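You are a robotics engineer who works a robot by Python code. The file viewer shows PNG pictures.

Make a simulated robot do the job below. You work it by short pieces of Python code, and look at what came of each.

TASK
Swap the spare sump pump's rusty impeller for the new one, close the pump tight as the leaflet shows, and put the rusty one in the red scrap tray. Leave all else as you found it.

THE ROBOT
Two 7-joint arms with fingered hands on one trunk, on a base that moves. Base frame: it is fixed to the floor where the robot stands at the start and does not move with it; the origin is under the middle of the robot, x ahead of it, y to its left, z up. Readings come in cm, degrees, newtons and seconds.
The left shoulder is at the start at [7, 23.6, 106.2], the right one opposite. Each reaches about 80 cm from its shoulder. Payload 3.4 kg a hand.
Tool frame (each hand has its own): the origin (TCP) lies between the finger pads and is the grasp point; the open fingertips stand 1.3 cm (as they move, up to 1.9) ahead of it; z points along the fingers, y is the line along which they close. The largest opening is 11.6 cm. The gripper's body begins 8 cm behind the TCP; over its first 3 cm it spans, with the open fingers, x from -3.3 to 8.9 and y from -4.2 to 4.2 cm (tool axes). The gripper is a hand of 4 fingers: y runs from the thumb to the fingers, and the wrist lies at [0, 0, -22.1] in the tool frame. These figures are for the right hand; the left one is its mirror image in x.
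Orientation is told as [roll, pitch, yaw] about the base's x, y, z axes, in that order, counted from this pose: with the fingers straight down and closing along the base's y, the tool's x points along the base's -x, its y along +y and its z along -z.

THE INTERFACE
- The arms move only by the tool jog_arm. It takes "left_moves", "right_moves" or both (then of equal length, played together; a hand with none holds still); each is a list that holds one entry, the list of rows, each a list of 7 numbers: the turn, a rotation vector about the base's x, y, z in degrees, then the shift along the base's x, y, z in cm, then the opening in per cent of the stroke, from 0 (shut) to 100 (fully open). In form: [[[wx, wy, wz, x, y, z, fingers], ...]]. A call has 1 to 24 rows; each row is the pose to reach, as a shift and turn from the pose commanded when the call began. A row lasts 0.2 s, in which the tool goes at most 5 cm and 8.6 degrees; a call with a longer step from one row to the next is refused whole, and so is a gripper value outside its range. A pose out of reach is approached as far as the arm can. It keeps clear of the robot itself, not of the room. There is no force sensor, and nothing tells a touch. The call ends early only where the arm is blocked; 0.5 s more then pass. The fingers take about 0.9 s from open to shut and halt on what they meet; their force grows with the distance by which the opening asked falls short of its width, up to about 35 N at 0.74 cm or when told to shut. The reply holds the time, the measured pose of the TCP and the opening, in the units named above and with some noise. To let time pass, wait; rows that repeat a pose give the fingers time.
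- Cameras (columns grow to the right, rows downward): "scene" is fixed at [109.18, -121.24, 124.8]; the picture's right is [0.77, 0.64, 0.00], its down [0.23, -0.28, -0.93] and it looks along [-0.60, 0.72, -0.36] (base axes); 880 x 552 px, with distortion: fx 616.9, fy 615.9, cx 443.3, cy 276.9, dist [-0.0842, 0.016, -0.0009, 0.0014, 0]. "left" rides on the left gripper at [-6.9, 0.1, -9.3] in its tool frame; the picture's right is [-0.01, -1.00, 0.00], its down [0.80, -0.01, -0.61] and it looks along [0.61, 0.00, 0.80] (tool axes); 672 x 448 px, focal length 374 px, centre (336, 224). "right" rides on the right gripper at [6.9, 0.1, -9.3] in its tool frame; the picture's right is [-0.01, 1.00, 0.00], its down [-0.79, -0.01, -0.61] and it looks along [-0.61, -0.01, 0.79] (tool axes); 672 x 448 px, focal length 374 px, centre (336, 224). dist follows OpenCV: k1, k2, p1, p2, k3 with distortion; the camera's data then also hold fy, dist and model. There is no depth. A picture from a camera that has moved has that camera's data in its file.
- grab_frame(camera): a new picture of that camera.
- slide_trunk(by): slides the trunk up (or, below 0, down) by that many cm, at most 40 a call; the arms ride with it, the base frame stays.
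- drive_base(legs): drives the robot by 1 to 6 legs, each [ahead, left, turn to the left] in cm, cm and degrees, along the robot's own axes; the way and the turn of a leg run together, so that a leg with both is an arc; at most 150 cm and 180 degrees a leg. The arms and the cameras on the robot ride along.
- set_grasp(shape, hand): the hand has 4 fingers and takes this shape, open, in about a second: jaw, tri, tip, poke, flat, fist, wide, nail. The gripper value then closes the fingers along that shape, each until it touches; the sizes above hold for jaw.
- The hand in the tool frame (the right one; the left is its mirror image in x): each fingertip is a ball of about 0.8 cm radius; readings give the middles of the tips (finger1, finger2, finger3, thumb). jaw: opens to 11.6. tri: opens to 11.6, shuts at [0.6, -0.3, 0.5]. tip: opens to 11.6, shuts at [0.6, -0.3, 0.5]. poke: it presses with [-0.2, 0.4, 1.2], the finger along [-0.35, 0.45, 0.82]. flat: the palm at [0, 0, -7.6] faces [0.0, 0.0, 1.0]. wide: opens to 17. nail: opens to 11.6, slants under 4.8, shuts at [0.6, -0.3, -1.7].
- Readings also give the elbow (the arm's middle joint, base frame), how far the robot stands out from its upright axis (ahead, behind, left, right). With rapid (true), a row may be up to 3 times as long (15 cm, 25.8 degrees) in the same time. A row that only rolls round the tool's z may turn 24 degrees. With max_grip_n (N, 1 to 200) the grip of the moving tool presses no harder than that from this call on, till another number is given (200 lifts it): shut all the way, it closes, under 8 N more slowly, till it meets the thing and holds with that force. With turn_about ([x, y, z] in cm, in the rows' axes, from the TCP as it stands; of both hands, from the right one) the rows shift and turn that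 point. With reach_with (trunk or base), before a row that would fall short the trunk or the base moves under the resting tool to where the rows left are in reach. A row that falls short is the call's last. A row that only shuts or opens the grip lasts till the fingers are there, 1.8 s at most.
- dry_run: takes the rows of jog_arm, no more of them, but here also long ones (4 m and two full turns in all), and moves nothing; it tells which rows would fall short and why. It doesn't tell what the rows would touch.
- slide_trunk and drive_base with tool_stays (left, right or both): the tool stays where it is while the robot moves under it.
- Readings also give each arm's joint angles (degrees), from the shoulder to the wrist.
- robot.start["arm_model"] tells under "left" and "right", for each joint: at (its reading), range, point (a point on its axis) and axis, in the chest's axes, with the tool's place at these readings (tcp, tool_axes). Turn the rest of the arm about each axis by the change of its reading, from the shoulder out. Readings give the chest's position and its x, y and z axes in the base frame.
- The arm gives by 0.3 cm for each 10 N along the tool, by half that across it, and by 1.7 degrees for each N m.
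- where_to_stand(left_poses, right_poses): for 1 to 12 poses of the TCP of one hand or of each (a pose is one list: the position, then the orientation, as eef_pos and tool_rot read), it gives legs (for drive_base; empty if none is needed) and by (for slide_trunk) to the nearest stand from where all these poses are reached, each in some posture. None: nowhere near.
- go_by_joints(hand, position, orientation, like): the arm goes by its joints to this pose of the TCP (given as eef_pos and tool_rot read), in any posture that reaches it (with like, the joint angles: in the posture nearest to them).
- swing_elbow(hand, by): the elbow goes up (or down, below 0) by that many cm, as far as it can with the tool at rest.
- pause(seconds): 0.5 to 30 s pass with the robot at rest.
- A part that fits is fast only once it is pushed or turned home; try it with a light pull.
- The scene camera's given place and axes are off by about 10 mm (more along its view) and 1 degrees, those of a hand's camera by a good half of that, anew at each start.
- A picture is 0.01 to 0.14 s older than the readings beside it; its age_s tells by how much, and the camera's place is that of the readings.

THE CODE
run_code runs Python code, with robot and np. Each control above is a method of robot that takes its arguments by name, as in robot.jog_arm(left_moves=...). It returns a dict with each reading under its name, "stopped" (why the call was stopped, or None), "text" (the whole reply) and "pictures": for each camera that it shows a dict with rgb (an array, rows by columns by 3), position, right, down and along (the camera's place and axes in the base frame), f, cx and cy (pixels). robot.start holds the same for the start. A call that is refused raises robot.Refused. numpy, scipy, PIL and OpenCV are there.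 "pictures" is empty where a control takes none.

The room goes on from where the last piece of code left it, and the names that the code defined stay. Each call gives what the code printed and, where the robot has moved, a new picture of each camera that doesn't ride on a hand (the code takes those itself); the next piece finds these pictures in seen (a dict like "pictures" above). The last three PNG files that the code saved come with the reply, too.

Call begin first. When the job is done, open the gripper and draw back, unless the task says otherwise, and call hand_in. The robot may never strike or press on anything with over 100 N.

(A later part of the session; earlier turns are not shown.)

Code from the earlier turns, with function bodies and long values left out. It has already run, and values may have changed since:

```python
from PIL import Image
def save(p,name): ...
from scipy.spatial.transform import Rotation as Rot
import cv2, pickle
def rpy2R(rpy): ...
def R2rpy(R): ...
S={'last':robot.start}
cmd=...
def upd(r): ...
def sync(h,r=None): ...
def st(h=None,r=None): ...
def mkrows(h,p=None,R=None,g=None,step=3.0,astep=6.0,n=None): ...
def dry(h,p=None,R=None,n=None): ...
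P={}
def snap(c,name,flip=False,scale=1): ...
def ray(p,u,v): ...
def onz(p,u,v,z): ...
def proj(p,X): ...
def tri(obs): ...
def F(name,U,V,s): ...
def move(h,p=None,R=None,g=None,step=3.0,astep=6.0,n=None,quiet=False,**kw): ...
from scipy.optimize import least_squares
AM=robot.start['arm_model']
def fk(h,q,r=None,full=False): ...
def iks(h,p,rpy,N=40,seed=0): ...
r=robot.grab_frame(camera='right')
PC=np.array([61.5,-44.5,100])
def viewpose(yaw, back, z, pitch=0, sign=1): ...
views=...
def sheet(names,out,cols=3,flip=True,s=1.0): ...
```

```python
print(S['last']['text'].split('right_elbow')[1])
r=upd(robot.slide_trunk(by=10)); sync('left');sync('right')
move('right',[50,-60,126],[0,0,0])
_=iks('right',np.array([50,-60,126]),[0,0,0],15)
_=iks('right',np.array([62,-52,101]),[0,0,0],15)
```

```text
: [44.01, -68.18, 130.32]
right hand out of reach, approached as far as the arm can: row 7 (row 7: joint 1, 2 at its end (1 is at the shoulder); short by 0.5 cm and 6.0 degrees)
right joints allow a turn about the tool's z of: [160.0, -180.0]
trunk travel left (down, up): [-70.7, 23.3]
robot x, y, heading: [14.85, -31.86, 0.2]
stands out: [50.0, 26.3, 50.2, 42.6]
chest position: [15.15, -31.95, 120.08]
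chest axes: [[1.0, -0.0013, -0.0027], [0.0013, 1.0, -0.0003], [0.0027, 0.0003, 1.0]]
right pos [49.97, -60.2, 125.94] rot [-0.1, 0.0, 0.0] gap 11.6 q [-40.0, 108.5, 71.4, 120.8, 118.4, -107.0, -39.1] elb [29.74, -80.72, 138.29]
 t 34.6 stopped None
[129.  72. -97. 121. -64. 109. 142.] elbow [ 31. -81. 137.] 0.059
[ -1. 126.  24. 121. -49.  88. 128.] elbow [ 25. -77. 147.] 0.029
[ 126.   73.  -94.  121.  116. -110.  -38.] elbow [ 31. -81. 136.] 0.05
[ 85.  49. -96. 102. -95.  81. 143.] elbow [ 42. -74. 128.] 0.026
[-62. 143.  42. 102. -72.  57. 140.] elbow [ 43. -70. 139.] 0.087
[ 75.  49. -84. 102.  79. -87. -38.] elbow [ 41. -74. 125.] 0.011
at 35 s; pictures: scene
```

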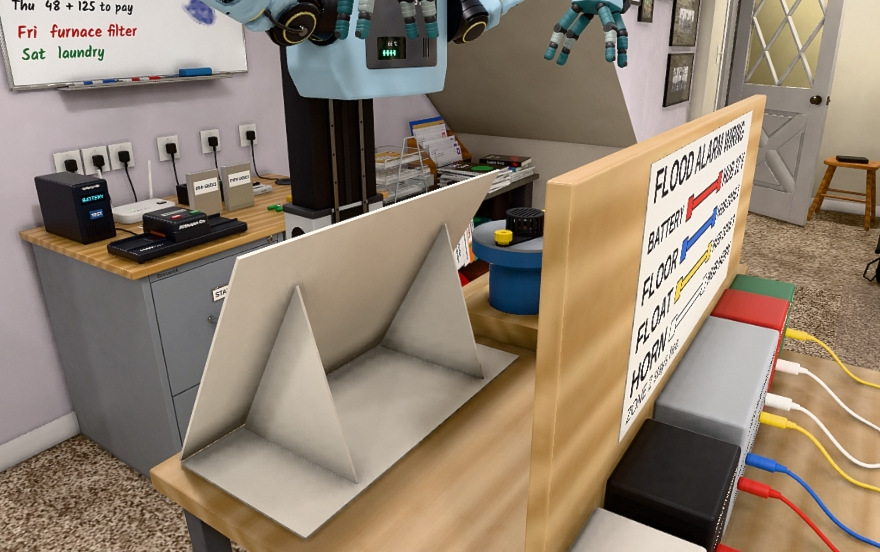

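```python
r=upd(robot.go_by_joints(hand='right',position=[50,-58,124],orientation=[0,0,0],like=[122,72,-94,121,114,-108,-38]))
st(); sync('right')
```

```text
left pos [56.74, -17.49, 121.9] rot [-0.1, 14.9, 79.9] gap 11.61 q [134.1, 49.4, -117.6, 109.1, -50.8, 78.7, 41.3] elb [37.19, 10.61, 142.53]
right pos [49.94, -57.94, 124.04] rot [0.0, -0.1, -0.1] gap 11.6 q [118.1, 70.5, -87.6, 123.7, 114.6, -108.2, -32.6] elb [32.19, -80.16, 135.73]
 t 39.5 stopped None
at 39 s; pictures: scene
```

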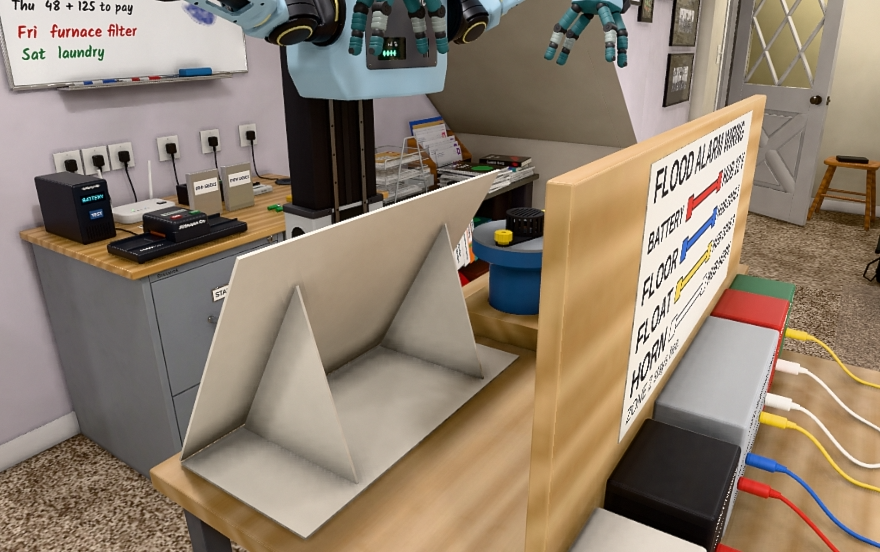

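```python
move('left',[55,-10,120],[0,15,80],quiet=True)
views=[(0,4,115,0),(-45,4,115,0),(-90,4,115,0),(-135,2,116,5),(-90,6,110,-5),(-45,6,110,0),(-10,6,108,0),(0,0,116,15),(45,2,117,5),(90,0,118,10),(0,12,113,-25)]
done=[]
for i,(yaw,back,z,pitch) in enumerate(views):
    move('right',viewpose(yaw,back,z),[0,pitch,yaw],quiet=True)
    if not S['ok']: break
    upd(robot.pause(seconds=0.5))
    snap('right','cr%d'%i,True); done.append('cr%d'%i)
st('right')
sheet(done,'sheet.png',3,s=0.7)
```

```text
OFF by 1.44 9.1 stopped: None
right pos [50.85, -44.4, 113.48] rot [-2.6, -22.1, 9.3] gap 11.6 q [107.3, 51.5, -95.9, 144.3, 80.1, -85.9, -5.3] elb [40.41, -75.31, 135.51]
 t 70.0 stopped None
right pos [50.85, -44.4, 113.48] rot [-2.6, -22.1, 9.3] gap 11.6 q [107.3, 51.5, -95.9, 144.3, 80.1, -85.9, -5.3] elb [40.41, -75.31, 135.51]
 t 70.0 stopped None
at 70 s; pictures: scene, cr8.png, cr9.png, sheet.png
```

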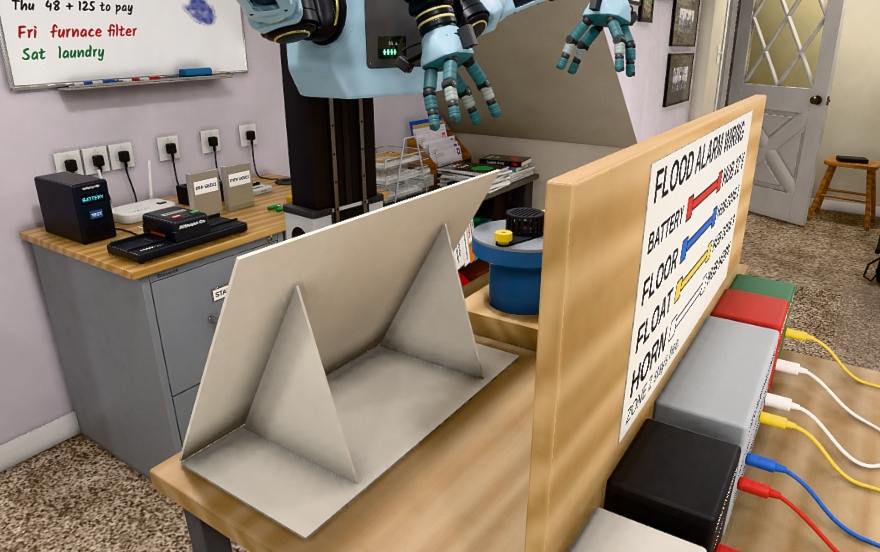

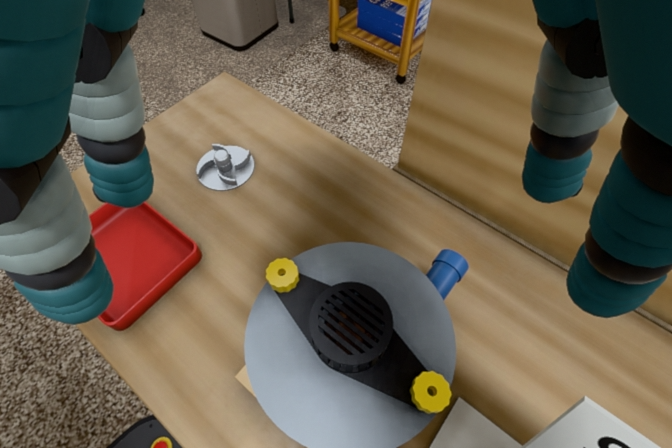

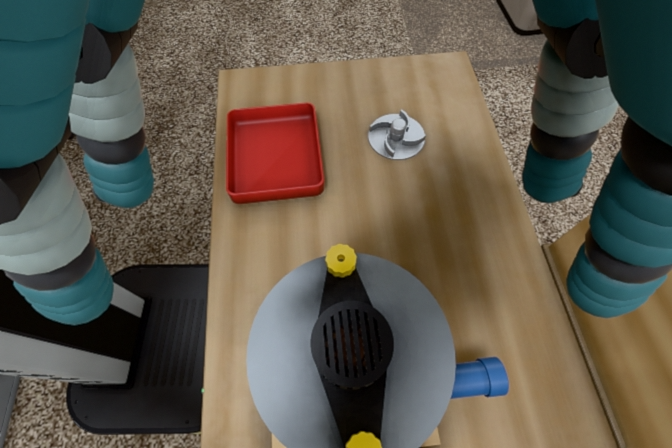

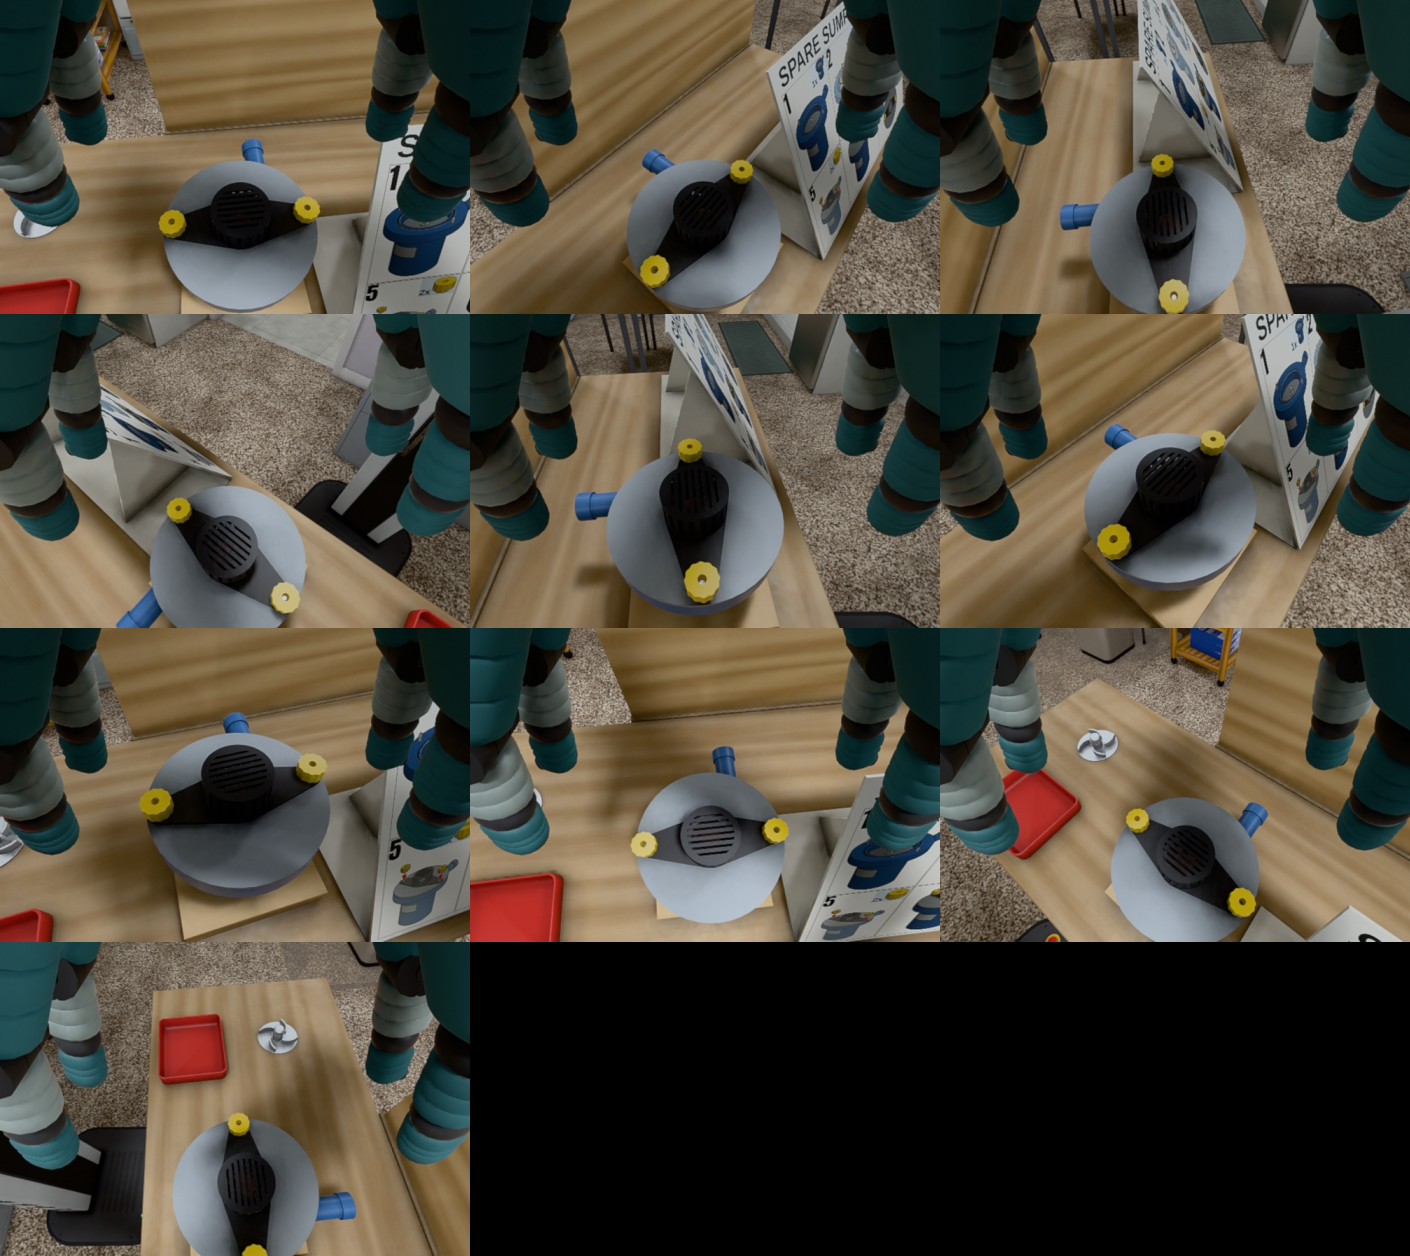

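```python
move('right',[50,-66,124],[0,0,0])
viewsL=[(90,10,114,5),(90,6,110,0),(135,6,115,0),(180,6,114,0),(135,8,109,5),(90,4,117,-12),(45,4,115,0),(10,2,116,0),(80,20,108,25)]
doneL=[]
for i,(yaw,back,z,pitch) in enumerate(viewsL):
    move('left',viewpose(yaw+180,back,z),[0,pitch,yaw],quiet=True)
    if not S['ok']: break
    upd(robot.pause(seconds=0.5))
    snap('left','cl%d'%i,True); doneL.append('cl%d'%i)
st('left')
sheet(doneL,'sheet.png',3,s=0.7)
```

```text
right pos [50.05, -66.24, 123.92] rot [0.0, 0.3, 0.2] gap 11.6 q [113.1, 82.3, -82.8, 120.0, 109.0, -114.2, -48.3] elb [27.59, -82.54, 133.09]
 t 73.2 stopped None
left pos [64.98, -24.9, 108.13] rot [0.2, 24.9, 80.0] gap 11.61 q [106.2, 34.9, -114.9, 89.5, -54.3, 60.4, 31.5] elb [45.08, 5.15, 135.42]
 t 97.6 stopped None
at 98 s; pictures: scene, cl7.png, cl8.png, sheet.png
```

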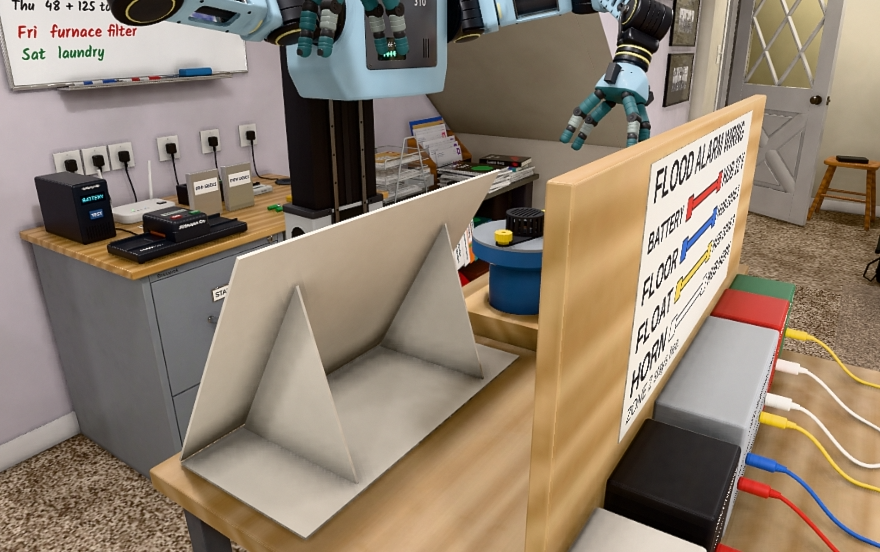

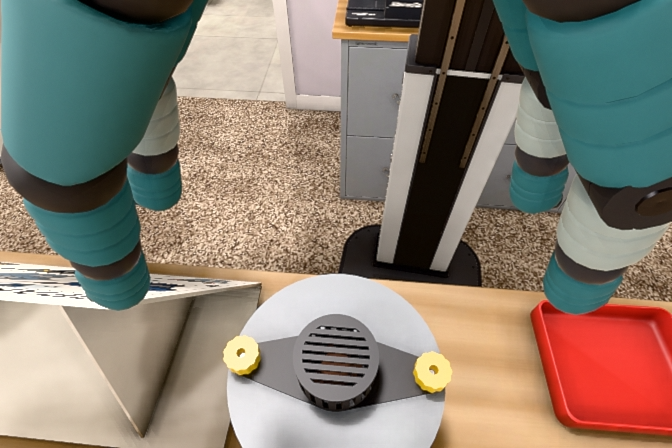

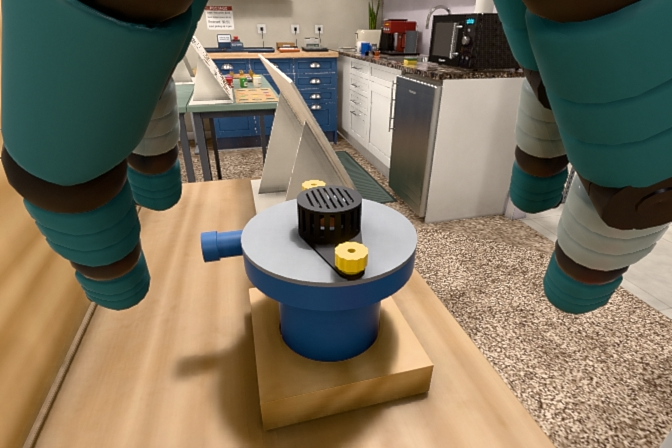

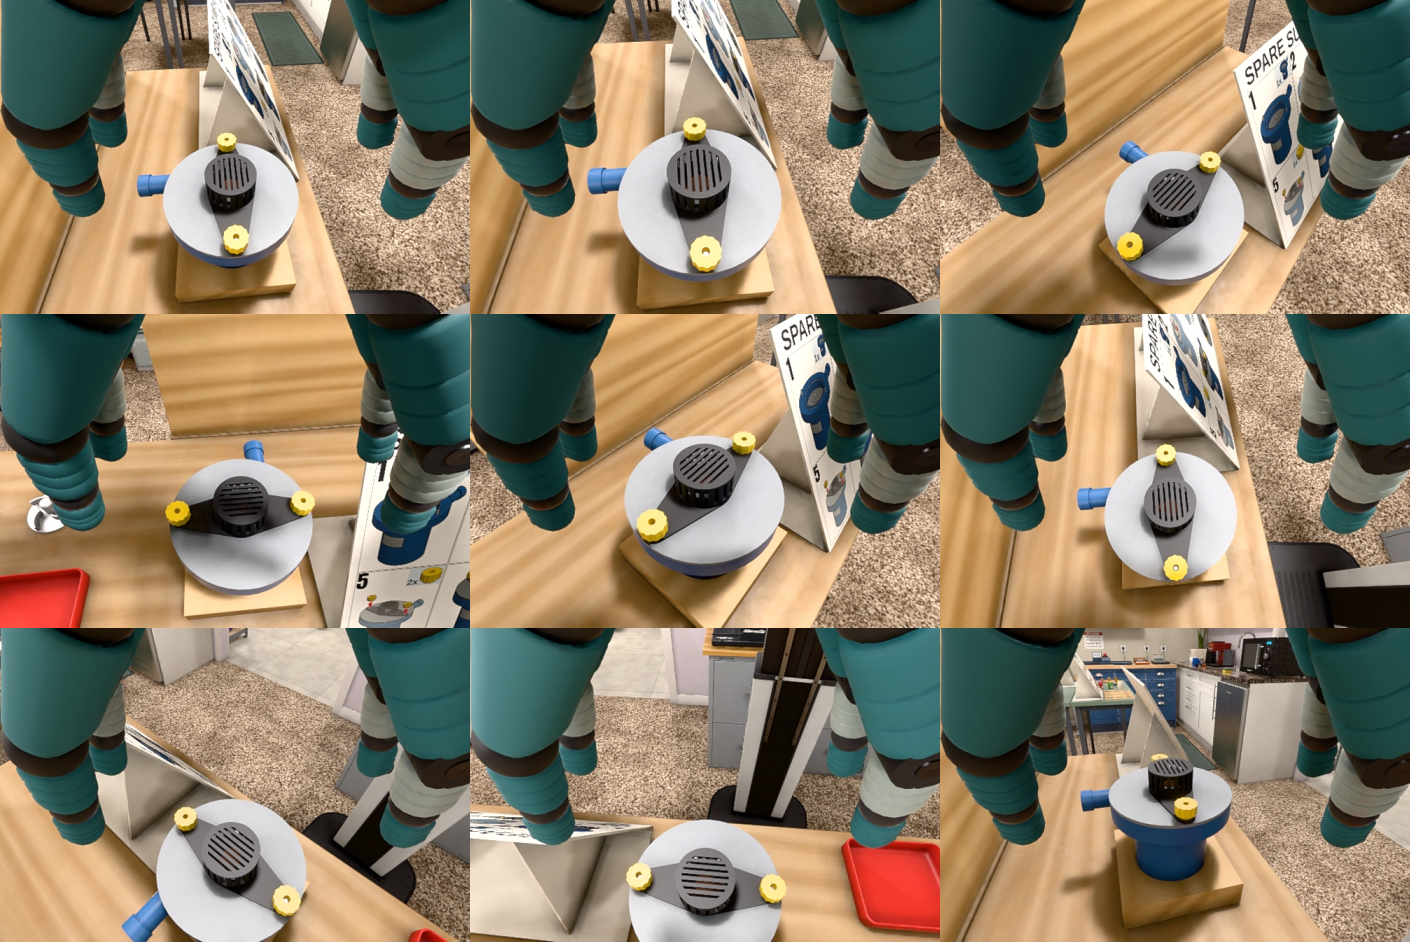

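```python
def img(n): return np.asarray(P[n]['rgb']).astype(np.uint8)
def yellow(im):
    h=cv2.cvtColor(im,cv2.COLOR_RGB2HSV).astype(int)
    return ((h[...,0]>=22)&(h[...,0]<=36)&(h[...,1]>70)&(h[...,2]>80)).astype(np.uint8)
NL=np.array([60.8,-37.5,99.7]);NR=np.array([62.3,-51.5,99.7])
names=['b1']+done+['b0']+doneL
tiles=[];cen={}
for n in names:
    im=img(n); m=yellow(im); m=cv2.morphologyEx(m,cv2.MORPH_OPEN,np.ones((3,3)))
    k,lab,stt,c=cv2.connectedComponentsWithStats(m)
    for j,N in enumerate([NL,NR]):
        uv=proj(P[n],N); 
        cand=[i for i in range(1,k) if stt[i,4]>150 and np.linalg.norm(c[i]-uv)<40]
        if not cand: cc=uv
        else: cc=c[min(cand,key=lambda i:np.linalg.norm(c[i]-uv))]
        cc=np.round(cc).astype(int); cen[n,j]=cc
        t=cv2.getRectSubPix(im,(41,41),(float(cc[0]),float(cc[1])))
        t=cv2.resize(t,None,fx=4,fy=4,interpolation=cv2.INTER_CUBIC)
        cv2.putText(t,n+'/%d'%j,(2,12),0,0.45,(255,0,0),1)
        tiles.append(t)
while len(tiles)%8: tiles.append(np.zeros_like(tiles[0]))
Image.fromarray(np.vstack([np.hstack(tiles[i:i+8]) for i in range(0,len(tiles),8)])).save('tiles.png')
```

```text
at 98 s; pictures: tiles.png
```

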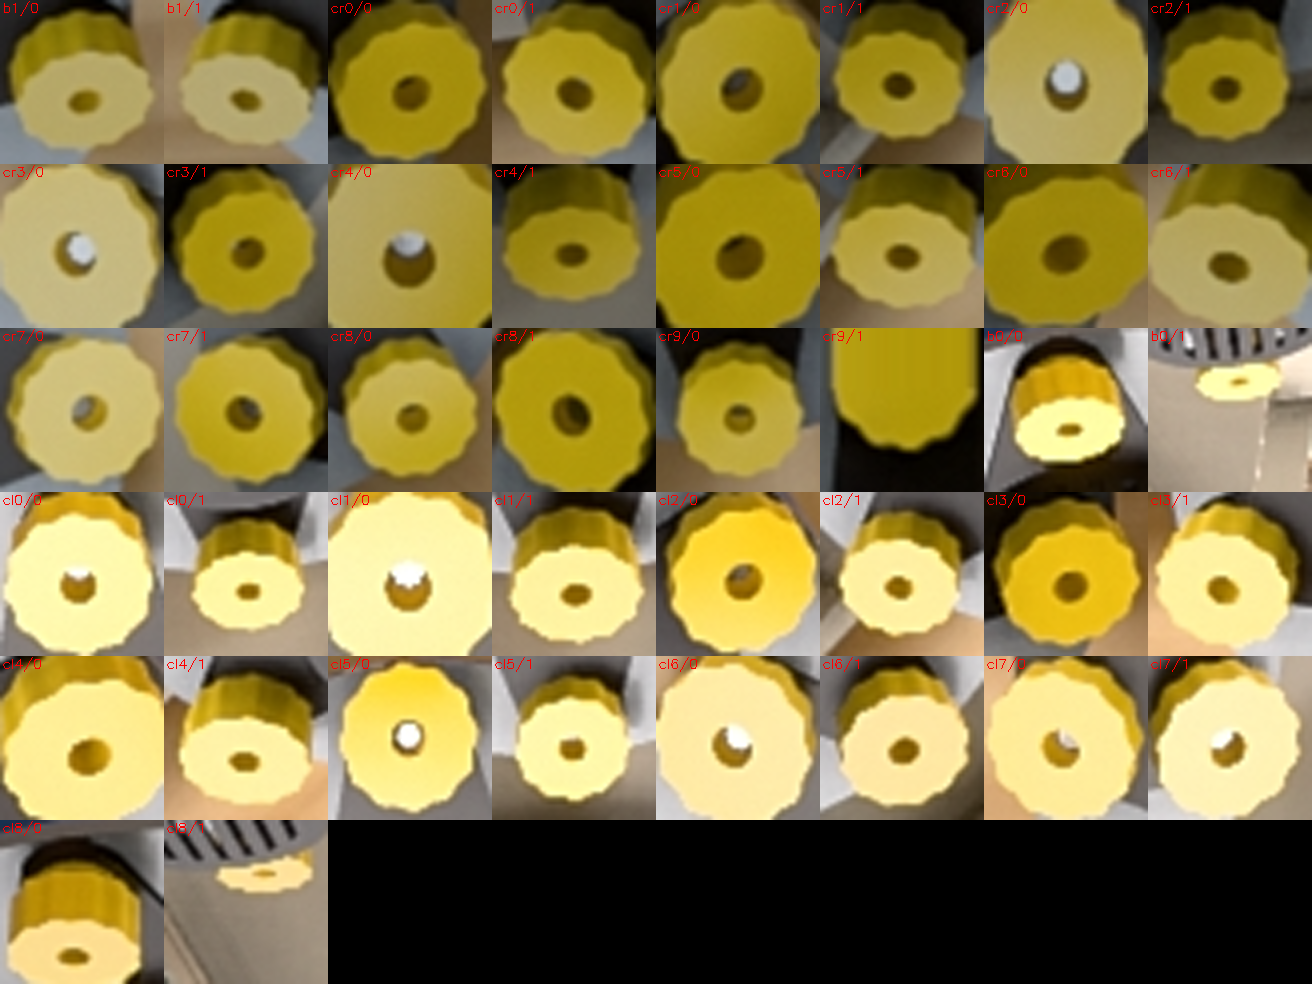

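```python
pts=[(85,101),(246,100),(411,93),(575,94),(742,89),(899,86),(1067,87),(1225,89),
(76,255),(247,253),(410,261),(572,255),(740,257),(903,257),(1065,254),(1229,267),
(90,413),(244,413),(412,418),(572,415),(740,418),None,(1069,430),(1239,381),
(79,586),(249,591),(408,588),(576,594),(744,581),(899,587),(1070,586),(1223,590),
(89,757),(245,761),(408,738),(573,748),(733,746),(904,751),(1061,748),(1228,748),(73,956),(264,873)]
obs=[]
for i,pt in enumerate(pts):
    if pt is None: continue
    n=names[i//2];j=i%2
    X=pt[0]+0.5-(i%8)*164;Y=pt[1]+0.5-(i//8)*164
    obs.append((n,j,cen[n,j][0]+0.5+(X-82)/4,cen[n,j][1]+0.5+(Y-82)/4))
hand={n:('left' if n in doneL+['b0'] else 'right') for n in names}
for n in ['a0','a1','a2','a3','a4','a5']: hand[n]='right'
def corr(p,c):
    M=np.stack([p['right'],p['down'],p['along']],1); U,_,Vt=np.linalg.svd(M); M=U@Vt
    M2=M@Rot.from_rotvec(c[:3],degrees=True).as_matrix()
    return dict(p,position=np.array(p['position'])+M@c[3:6],right=M2[:,0],down=M2[:,1],along=M2[:,2])
# SIFT pairs
sift=cv2.SIFT_create(3000,contrastThreshold=0.02)
KP={}
def fmask(h):
    ns=[n for n in names if hand[n]==h]
    m=np.ones((448,672),np.uint8)*255
    m[110:,:190]=0; m[110:,500:]=0; m[380:,:260]=0; m[380:,440:]=0
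    return m
alln=list(hand)
for n in alln:
    g=cv2.cvtColor(img(n),cv2.COLOR_RGB2GRAY); KP[n]=sift.detectAndCompute(g,fmask(hand[n]))
bf=cv2.BFMatcher()
def epi(p1,p2,x1,x2):
    def rays(p,x):
        d=np.array(p['along'])+np.outer((x[:,0]-p['cx'])/p['f'],p['right'])+np.outer((x[:,1]-p['cy'])/p['f'],p['down']); return d/np.linalg.norm(d,axis=1)[:,None]
    d1=rays(p1,x1);d2=rays(p2,x2);b=np.array(p2['position'])-np.array(p1['position']);b/=np.linalg.norm(b)
    n1=np.cross(b,d1);n2=np.cross(b,d2)
    return (n1*d2).sum(1)/np.sqrt((n1**2).sum(1)+(n2**2).sum(1))*374
pairs=[]
for i,a in enumerate(alln):
    for b in alln[i+1:]:
        ms=[m for m,m2 in bf.knnMatch(KP[a][1],KP[b][1],k=2) if m.distance<0.65*m2.distance]
        if len(ms)<12: continue
        x1=np.array([KP[a][0][m.queryIdx].pt for m in ms])+0.5;x2=np.array([KP[b][0][m.trainIdx].pt for m in ms])+0.5
        if np.linalg.norm(np.array(P[a]['position'])-P[b]['position'])<3: continue
        e=epi(P[a],P[b],x1,x2); ok=np.abs(e)<15
        if ok.sum()<12: continue
        x1=x1[ok];x2=x2[ok]
        Fm,inl=cv2.findFundamentalMat(x1,x2,cv2.FM_RANSAC,1.0,0.999)
        if inl is None: continue
        inl=inl.ravel()>0
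        if inl.sum()<12: continue
        idx=np.random.default_rng(0).permutation(np.where(inl)[0])[:40]
        pairs.append((a,b,x1[idx],x2[idx]))
print(len(pairs))
def unpack(x):
    C={'right':x[:6],'left':x[6:12]};N=x[12:18].reshape(2,3);V=x[18:].reshape(-1,6)
    return C,N,{n:corr(P[n],C[hand[n]]+V[i]) for i,n in enumerate(alln)},V
def res(x):
    C,N,Q,V=unpack(x)
    r=[(proj(Q[n],N[j])-[u,v])/0.4 for n,j,u,v in obs]
    r+=[epi(Q[a],Q[b],x1,x2)/0.8 for a,b,x1,x2 in pairs]
    r+=[(V/np.array([.1,.1,.1,.05,.05,.05])).ravel(),x[:12]/0.7]
    return np.concatenate(r)
x0=np.r_[np.zeros(12),NL,NR,np.zeros(6*len(alln))]
s=least_squares(res,x0,loss='soft_l1',max_nfev=30)
C,N,Q,V=unpack(s.x)
np.set_printoptions(precision=2,suppress=True)
print(C,N,np.linalg.norm(N[0]-N[1])); print(V.std(0))
print(np.sqrt(np.diag(np.linalg.inv(s.jac.T@s.jac)))[:18])
for n,j,u,v in obs: print(n,j,proj(corr(P[n],C[hand[n]]),N[j])-[u,v],end='; ')
```

```text
92
{'right': array([ 0.63,  0.1 ,  0.35,  0.07, -0.17,  1.63]), 'left': array([0.25, 0.13, 0.14, 0.17, 0.03, 0.12])} [[ 61.78 -38.2   98.79]
 [ 63.06 -51.61  98.78]] 13.471178240651147
[0.09 0.04 0.05 0.04 0.04 0.06]
[0.07 0.07 0.08 0.04 0.07 0.13 0.07 0.08 0.09 0.04 0.08 0.14 0.03 0.04
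 0.11 0.03 0.04 0.11]
b1 0 [-1.67  1.  ]; b1 1 [-1.8   1.33]; cr0 0 [0.34 0.18]; cr0 1 [0.45 0.03]; cr1 0 [0.13 0.57]; cr1 1 [ 0.56 -0.74]; cr2 0 [ 1.07 -0.52]; cr2 1 [ 0.94 -0.19]; cr3 0 [-0.59 -1.77]; cr3 1 [-0.4  -1.42]; cr4 0 [-0.28  1.12]; cr4 1 [-0.08  0.5 ]; cr5 0 [-0.46  0.49]; cr5 1 [-0.4   0.04]; cr6 0 [0.93 0.87]; cr6 1 [0.42 0.67]; cr7 0 [0.77 0.11]; cr7 1 [0.2  0.48]; cr8 0 [ 0.13 -1.06]; cr8 1 [-0.11 -0.7 ]; cr9 0 [-1.02  0.12]; b0 0 [1.33 0.72]; b0 1 [0.99 0.65]; cl0 0 [-0.83 -0.6 ]; cl0 1 [-0.81 -0.02]; cl1 0 [-0.33 -1.34]; cl1 1 [-0.04 -0.69]; cl2 0 [-0.24 -1.03]; cl2 1 [-0.13 -0.69]; cl3 0 [ 0.03 -3.54]; cl3 1 [ 0.02 -3.2 ]; cl4 0 [1.53 0.14]; cl4 1 [0.6  1.25]; cl5 0 [-0.63  0.78]; cl5 1 [-0.72  0.18]; cl6 0 [0.88 1.44]; cl6 1 [0.5  0.85]; cl7 0 [1.04 1.69]; cl7 1 [0.38 1.7 ]; cl8 0 [-0.02  0.06]; cl8 1 [-0.15  0.15];
at 98 s; pictures: none, as the robot has not moved
```

```python
CAL={k:v.copy() for k,v in C.items()}
RAW=dict(P)
for n in alln: P[n]=Q[n]
NL,NR=N[0].copy(),N[1].copy(); PC=(NL+NR)/2
def snap(c,name,flip=True,scale=1,save=True):
    r=robot.grab_frame(camera=c); p=r['pictures'][c]; RAW[name]=p; P[name]=corr(p,CAL[c])
    if save: show(name,scale=scale,flip=flip)
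    return P[name]
def circ(c,r,n=72,Rm=None):
    t=np.linspace(0,2*np.pi,n); v=np.stack([r*np.cos(t),r*np.sin(t),0*t],1)
    if Rm is not None: v=v@Rm.T
    return np.array(c)+v
def render(name,curves=(),scale=2,flip=True,crop=None,gain=1.0):
    # crop in flipped pixel coords (x0,y0,x1,y1)
    im=img(name)
    if gain!=1: im=(255*(im/255.)**(1/gain)).astype(np.uint8)
    if flip: im=im[::-1,::-1]
    x0,y0,x1,y1=crop or (0,0,im.shape[1],im.shape[0])
    im=np.ascontiguousarray(cv2.resize(im[y0:y1,x0:x1],None,fx=scale,fy=scale,interpolation=cv2.INTER_CUBIC))
    cols=[(255,0,0),(0,255,0),(255,0,255),(0,255,255),(255,128,0),(255,255,255)]
    for i,cv in enumerate(curves):
        uv=proj(P[name],np.atleast_2d(cv))
        if flip: uv=np.array([672,448])-uv
        uv=(uv-[x0,y0])*scale-0.5
        for q in uv: cv2.circle(im,(int(q[0]*16),int(q[1]*16)),(40 if len(uv)==1 else 14),cols[i%6],-1,cv2.LINE_AA,4)
    return im
def show(name,curves=(),scale=2,flip=True,crop=None,out=None,gain=1.0):
    Image.fromarray(render(name,curves,scale,flip,crop,gain)).save((out or name)+'.png')
print('leaf TL',tri([F('a1',679,195,1.5),F('a2',302,208,2),F('a3',392,192,2),F('b1',1047,205,2),F('cr8',585,397,1)]))
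print('leaf BL',tri([F('a1',706,583,1.5),F('a2',349,838,2),(P['a0'],215,238),F('b0',680,435,2),F('a5',611,584,1.5)]))
print('block FR top',tri([F('a1',648,501,1.5),F('a2',305,720,2),(P['a0'],246,285),F('b1',898,810,2)]))
print('block FL bot',tri([F('a1',458,548,1.5),F('b1',534,880,2),F('b0',671,630,2),F('cl8',429,392,1)]))
print('imp hub top',tri([F('cr8',221,155,1),F('cr9',398,124,1),F('a1',229,406,1.5)]))
print('table corner BL',tri([F('cr8',225,72,1),F('cr9',465,52,1)]))
cv=[circ([PC[0],PC[1],97.0],7.8),circ([PC[0],PC[1],100.3],2.6),circ(NL,1.2,24),circ(NR,1.2,24),circ(NL-[0,0,1.2],1.2,24)]
show('cl8',cv,4,crop=(190,150,440,330),out='o1');show('cr7',cv,4,crop=(210,160,480,430),out='o2');show('a3',cv,4,crop=(0,180,220,360),out='o3')
```

```text
leaf TL (array([ 64.83, -55.66, 108.44]), [[0.5, -0.1], [0.3, -0.3], [0.0, -0.0], [-0.1, 0.2], [-2.3, -1.6]])
leaf BL (array([ 49.84, -57.02,  82.41]), [[0.1, -0.2], [-0.0, 0.2], [-0.2, 0.3], [0.1, 0.1], [0.2, -0.5]])
block FR top (array([ 55.82, -53.79,  84.59]), [[-0.3, -3.0], [0.2, 2.6], [-0.5, 0.3], [0.6, 1.1]])
block FL bot (array([ 53.83, -37.7 ,  82.18]), [[0.4, 0.0], [-0.3, -0.5], [0.1, -0.1], [0.3, 0.4]])
imp hub top (array([ 70.59, -12.46,  85.16]), [[0.7, -0.3], [-0.6, -0.1], [-0.0, 0.1]])
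table corner BL (array([83.21,  3.88, 83.84]), [[0.3, 0.3], [-0.0, -0.4]])
at 98 s; pictures: o1.png, o2.png, o3.png
```

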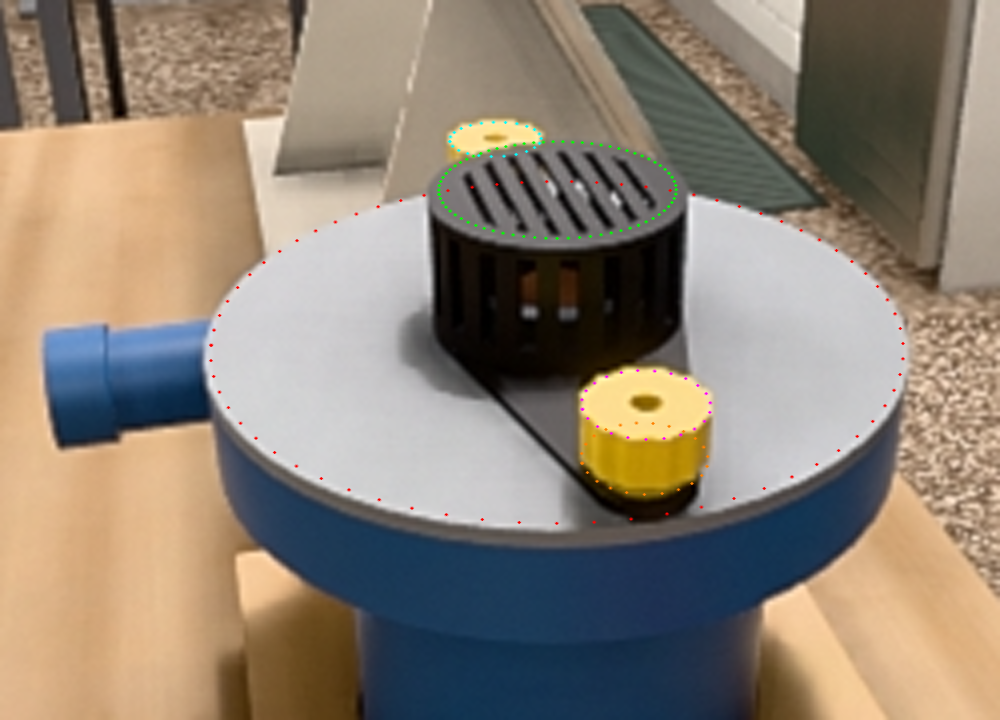

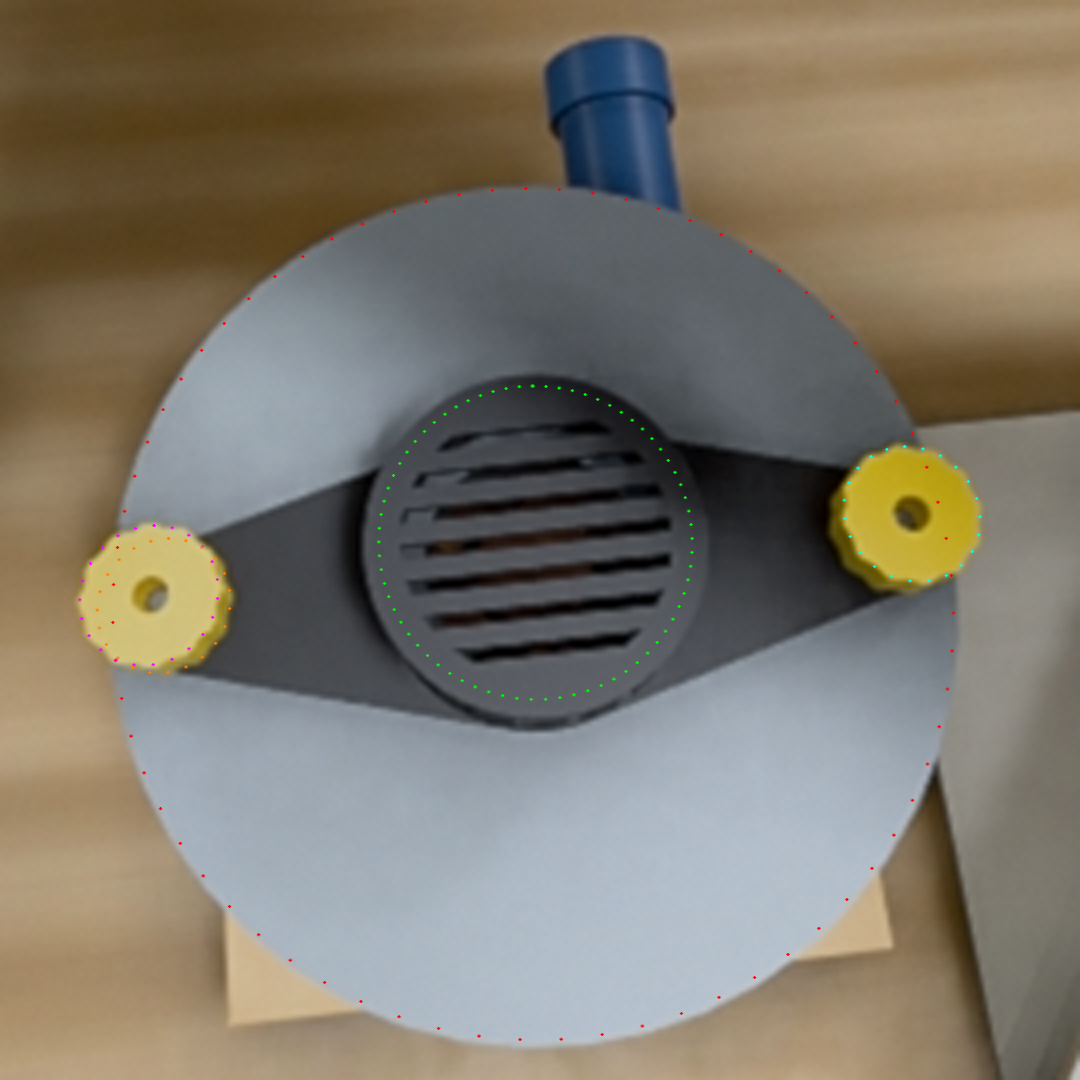

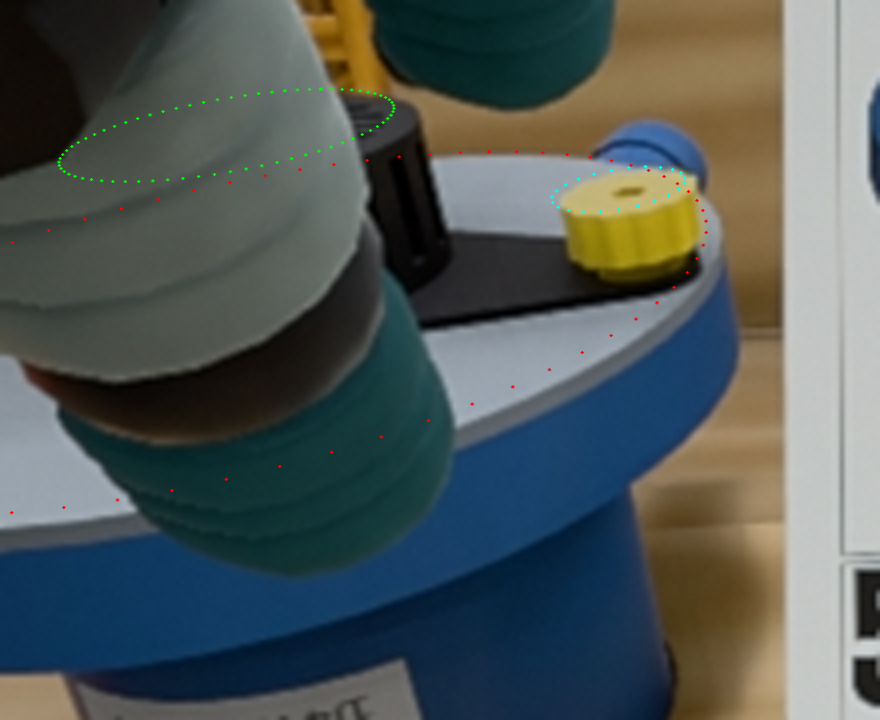

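```python
import time
move('left',[58,-16,114],[0,40,80],quiet=True)
move('right',[55,-45,116],[0,0,-20],quiet=True)
FT={}
for shp in ['tip','tri']:
    r=upd(robot.set_grasp(shape=shp,hand='right')); cmd['right']['g']=100
    print(shp,r['right_finger_gap'],r['right_fingertips'])
    for g in [60,40,30,20,10,0]:
        r=move('right',g=g,quiet=True); r=upd(robot.pause(seconds=0.5)); print(g,r['right_finger_gap'],r['right_fingertips']); FT[shp,g]=r['right_fingertips']
        if g==20:
            snap('left','h_'+shp,save=False); snap('right','hr_'+shp,save=False)
sheet(['h_tip','hr_tip','h_tri','hr_tri'],'sheet.png',2)
```

```text
tip 11.6 [[1.86, 6.57, 0.53], [-1.93, 6.53, 0.43], [-1.93, -6.57, 0.57], [1.89, -6.65, 0.51]]
60 6.94 [[1.94, 4.29, 0.57], [-1.92, 4.3, 0.48], [-1.89, -4.3, 0.51], [1.93, -4.29, 0.44]]
40 4.59 [[1.99, 3.07, 0.55], [-1.89, 3.11, 0.57], [-1.92, -3.02, 0.53], [2.01, -3.13, 0.36]]
30 3.48 [[1.84, 2.56, 0.47], [-1.94, 2.49, 0.46], [-1.9, -2.49, 0.48], [1.91, -2.47, 0.39]]
20 2.24 [[1.92, 1.94, 0.47], [-1.9, 1.89, 0.38], [-1.86, -1.85, 0.5], [1.94, -2.05, 0.44]]
10 1.15 [[1.93, 1.41, 0.34], [-1.87, 1.4, 0.37], [-1.87, -1.37, 0.52], [1.93, -1.44, 0.56]]
0 0.0 [[1.9, 0.64, 0.36], [-1.9, 0.64, 0.4], [-1.93, -0.4, 0.42], [1.93, -0.24, 0.33]]
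tri 11.53 [[1.94, 5.7, 0.84], [-1.9, 5.8, 0.77], [-1.93, -6.18, 0.54], [1.97, -6.41, 0.62]]
60 6.99 [[1.84, 4.17, 0.46], [-1.93, 4.19, 0.5], [-1.92, -4.33, 0.44], [1.91, -4.35, 0.52]]
40 4.58 [[1.89, 3.1, 0.47], [-1.83, 3.08, 0.51], [-1.9, -3.09, 0.31], [1.92, -3.14, 0.53]]
30 3.55 [[1.89, 2.41, 0.4], [-1.96, 2.47, 0.33], [-1.91, -2.54, 0.41], [1.9, -2.65, 0.56]]
20 2.28 [[1.85, 2.02, 0.53], [-1.88, 2.02, 0.42], [-1.98, -1.9, 0.54], [1.94, -1.86, 0.41]]
10 1.17 [[1.91, 1.43, 0.54], [-1.91, 1.37, 0.53], [-1.89, -1.38, 0.54], [1.9, -1.4, 0.49]]
0 0.0 [[1.97, 0.53, 0.38], [-1.94, 0.41, 0.38], [-1.97, -0.5, 0.42], [1.88, -0.31, 0.25]]
at 123 s; pictures: scene, sheet.png
```

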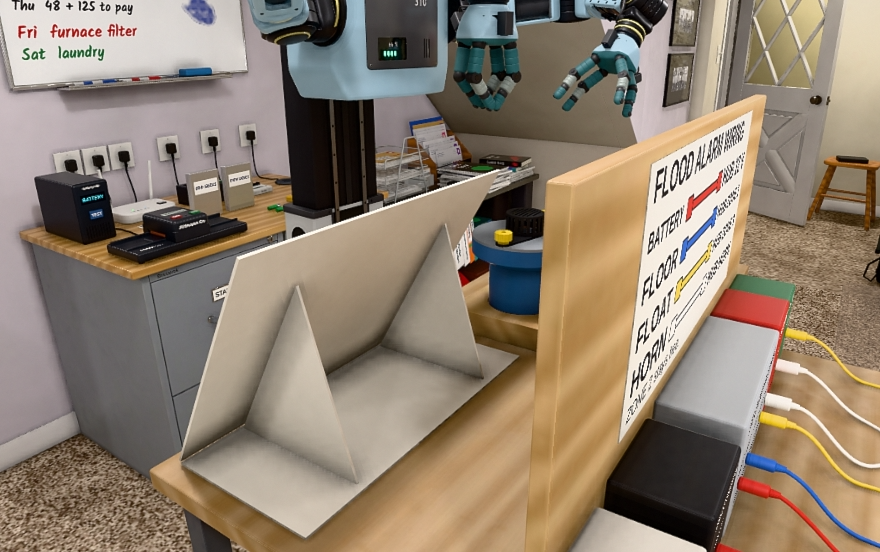

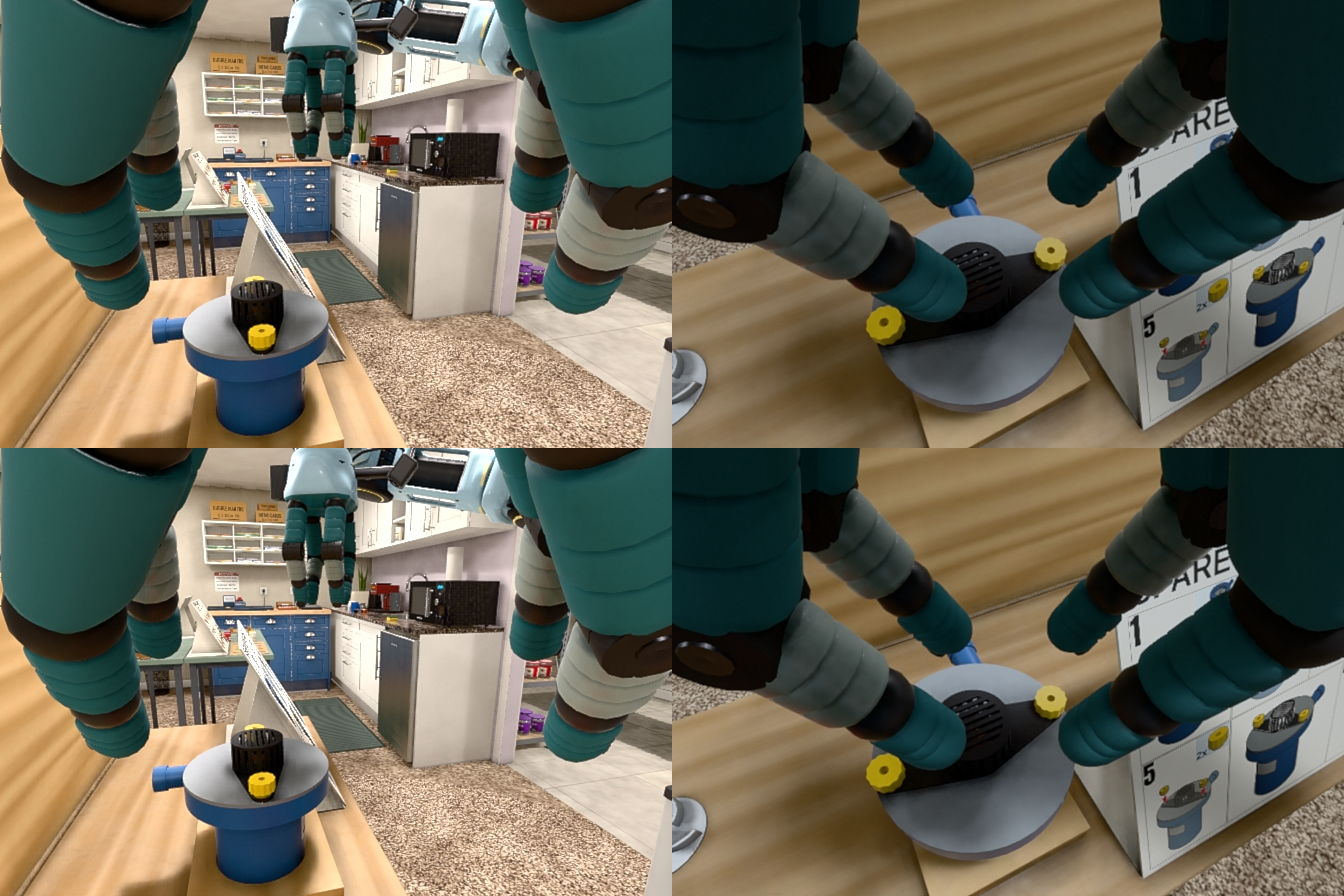

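```python
move('right',[55,-42,112],[0,0,-80],quiet=True)
for shp in ['nail','tip']:
    r=upd(robot.set_grasp(shape=shp,hand='right')); cmd['right']['g']=100
    print(shp,r['right_finger_gap'],r['right_fingertips'])
    for g in ([60,40,30,20,10,0] if shp=='nail' else [20]):
        r=move('right',g=g,quiet=True); r=upd(robot.pause(seconds=0.5)); print(g,r['right_finger_gap'],r['right_fingertips']); FT[shp,g]=r['right_fingertips']
        if g==20:
            snap('left','h_'+shp,save=False); snap('right','hr_'+shp,save=False)
Image.fromarray(np.hstack([render('h_nail',crop=(200,0,480,300),scale=2.5),render('h_tip',crop=(200,0,480,300),scale=2.5)])).save('o1.png')
sheet(['hr_nail','hr_tip'],'sheet.png',2)
```

```text
nail 11.5 [[1.86, 5.67, 0.84], [-1.9, 6.06, 0.73], [-1.88, -5.89, 0.71], [1.87, -6.33, 0.55]]
60 6.98 [[1.81, 4.24, 0.3], [-1.88, 4.26, 0.31], [-1.91, -4.29, 0.28], [1.89, -4.22, 0.22]]
40 4.67 [[1.85, 2.84, -1.47], [-1.95, 2.78, -1.48], [-1.88, -2.84, -1.35], [1.92, -2.86, -1.44]]
30 3.4 [[1.87, 2.59, -1.71], [-1.87, 2.47, -1.72], [-1.87, -2.48, -1.74], [1.88, -2.51, -1.71]]
20 2.29 [[1.87, 1.87, -1.61], [-1.96, 2.06, -1.63], [-1.85, -1.91, -1.64], [1.88, -1.97, -1.74]]
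10 1.07 [[1.91, 1.37, -1.72], [-1.94, 1.41, -1.66], [-1.86, -1.37, -1.66], [1.86, -1.39, -1.64]]
0 0.0 [[1.98, 0.51, -1.79], [-1.91, 0.45, -1.93], [-1.9, -0.41, -1.95], [1.93, -0.39, -1.88]]
tip 11.45 [[1.86, 6.23, 0.62], [-1.95, 6.22, 0.57], [-1.9, -6.24, 0.65], [1.87, -6.42, 0.51]]
20 2.27 [[1.96, 1.91, 0.46], [-1.91, 1.93, 0.48], [-1.89, -1.94, 0.49], [1.94, -2.03, 0.45]]
at 141 s; pictures: scene, o1.png, sheet.png
```

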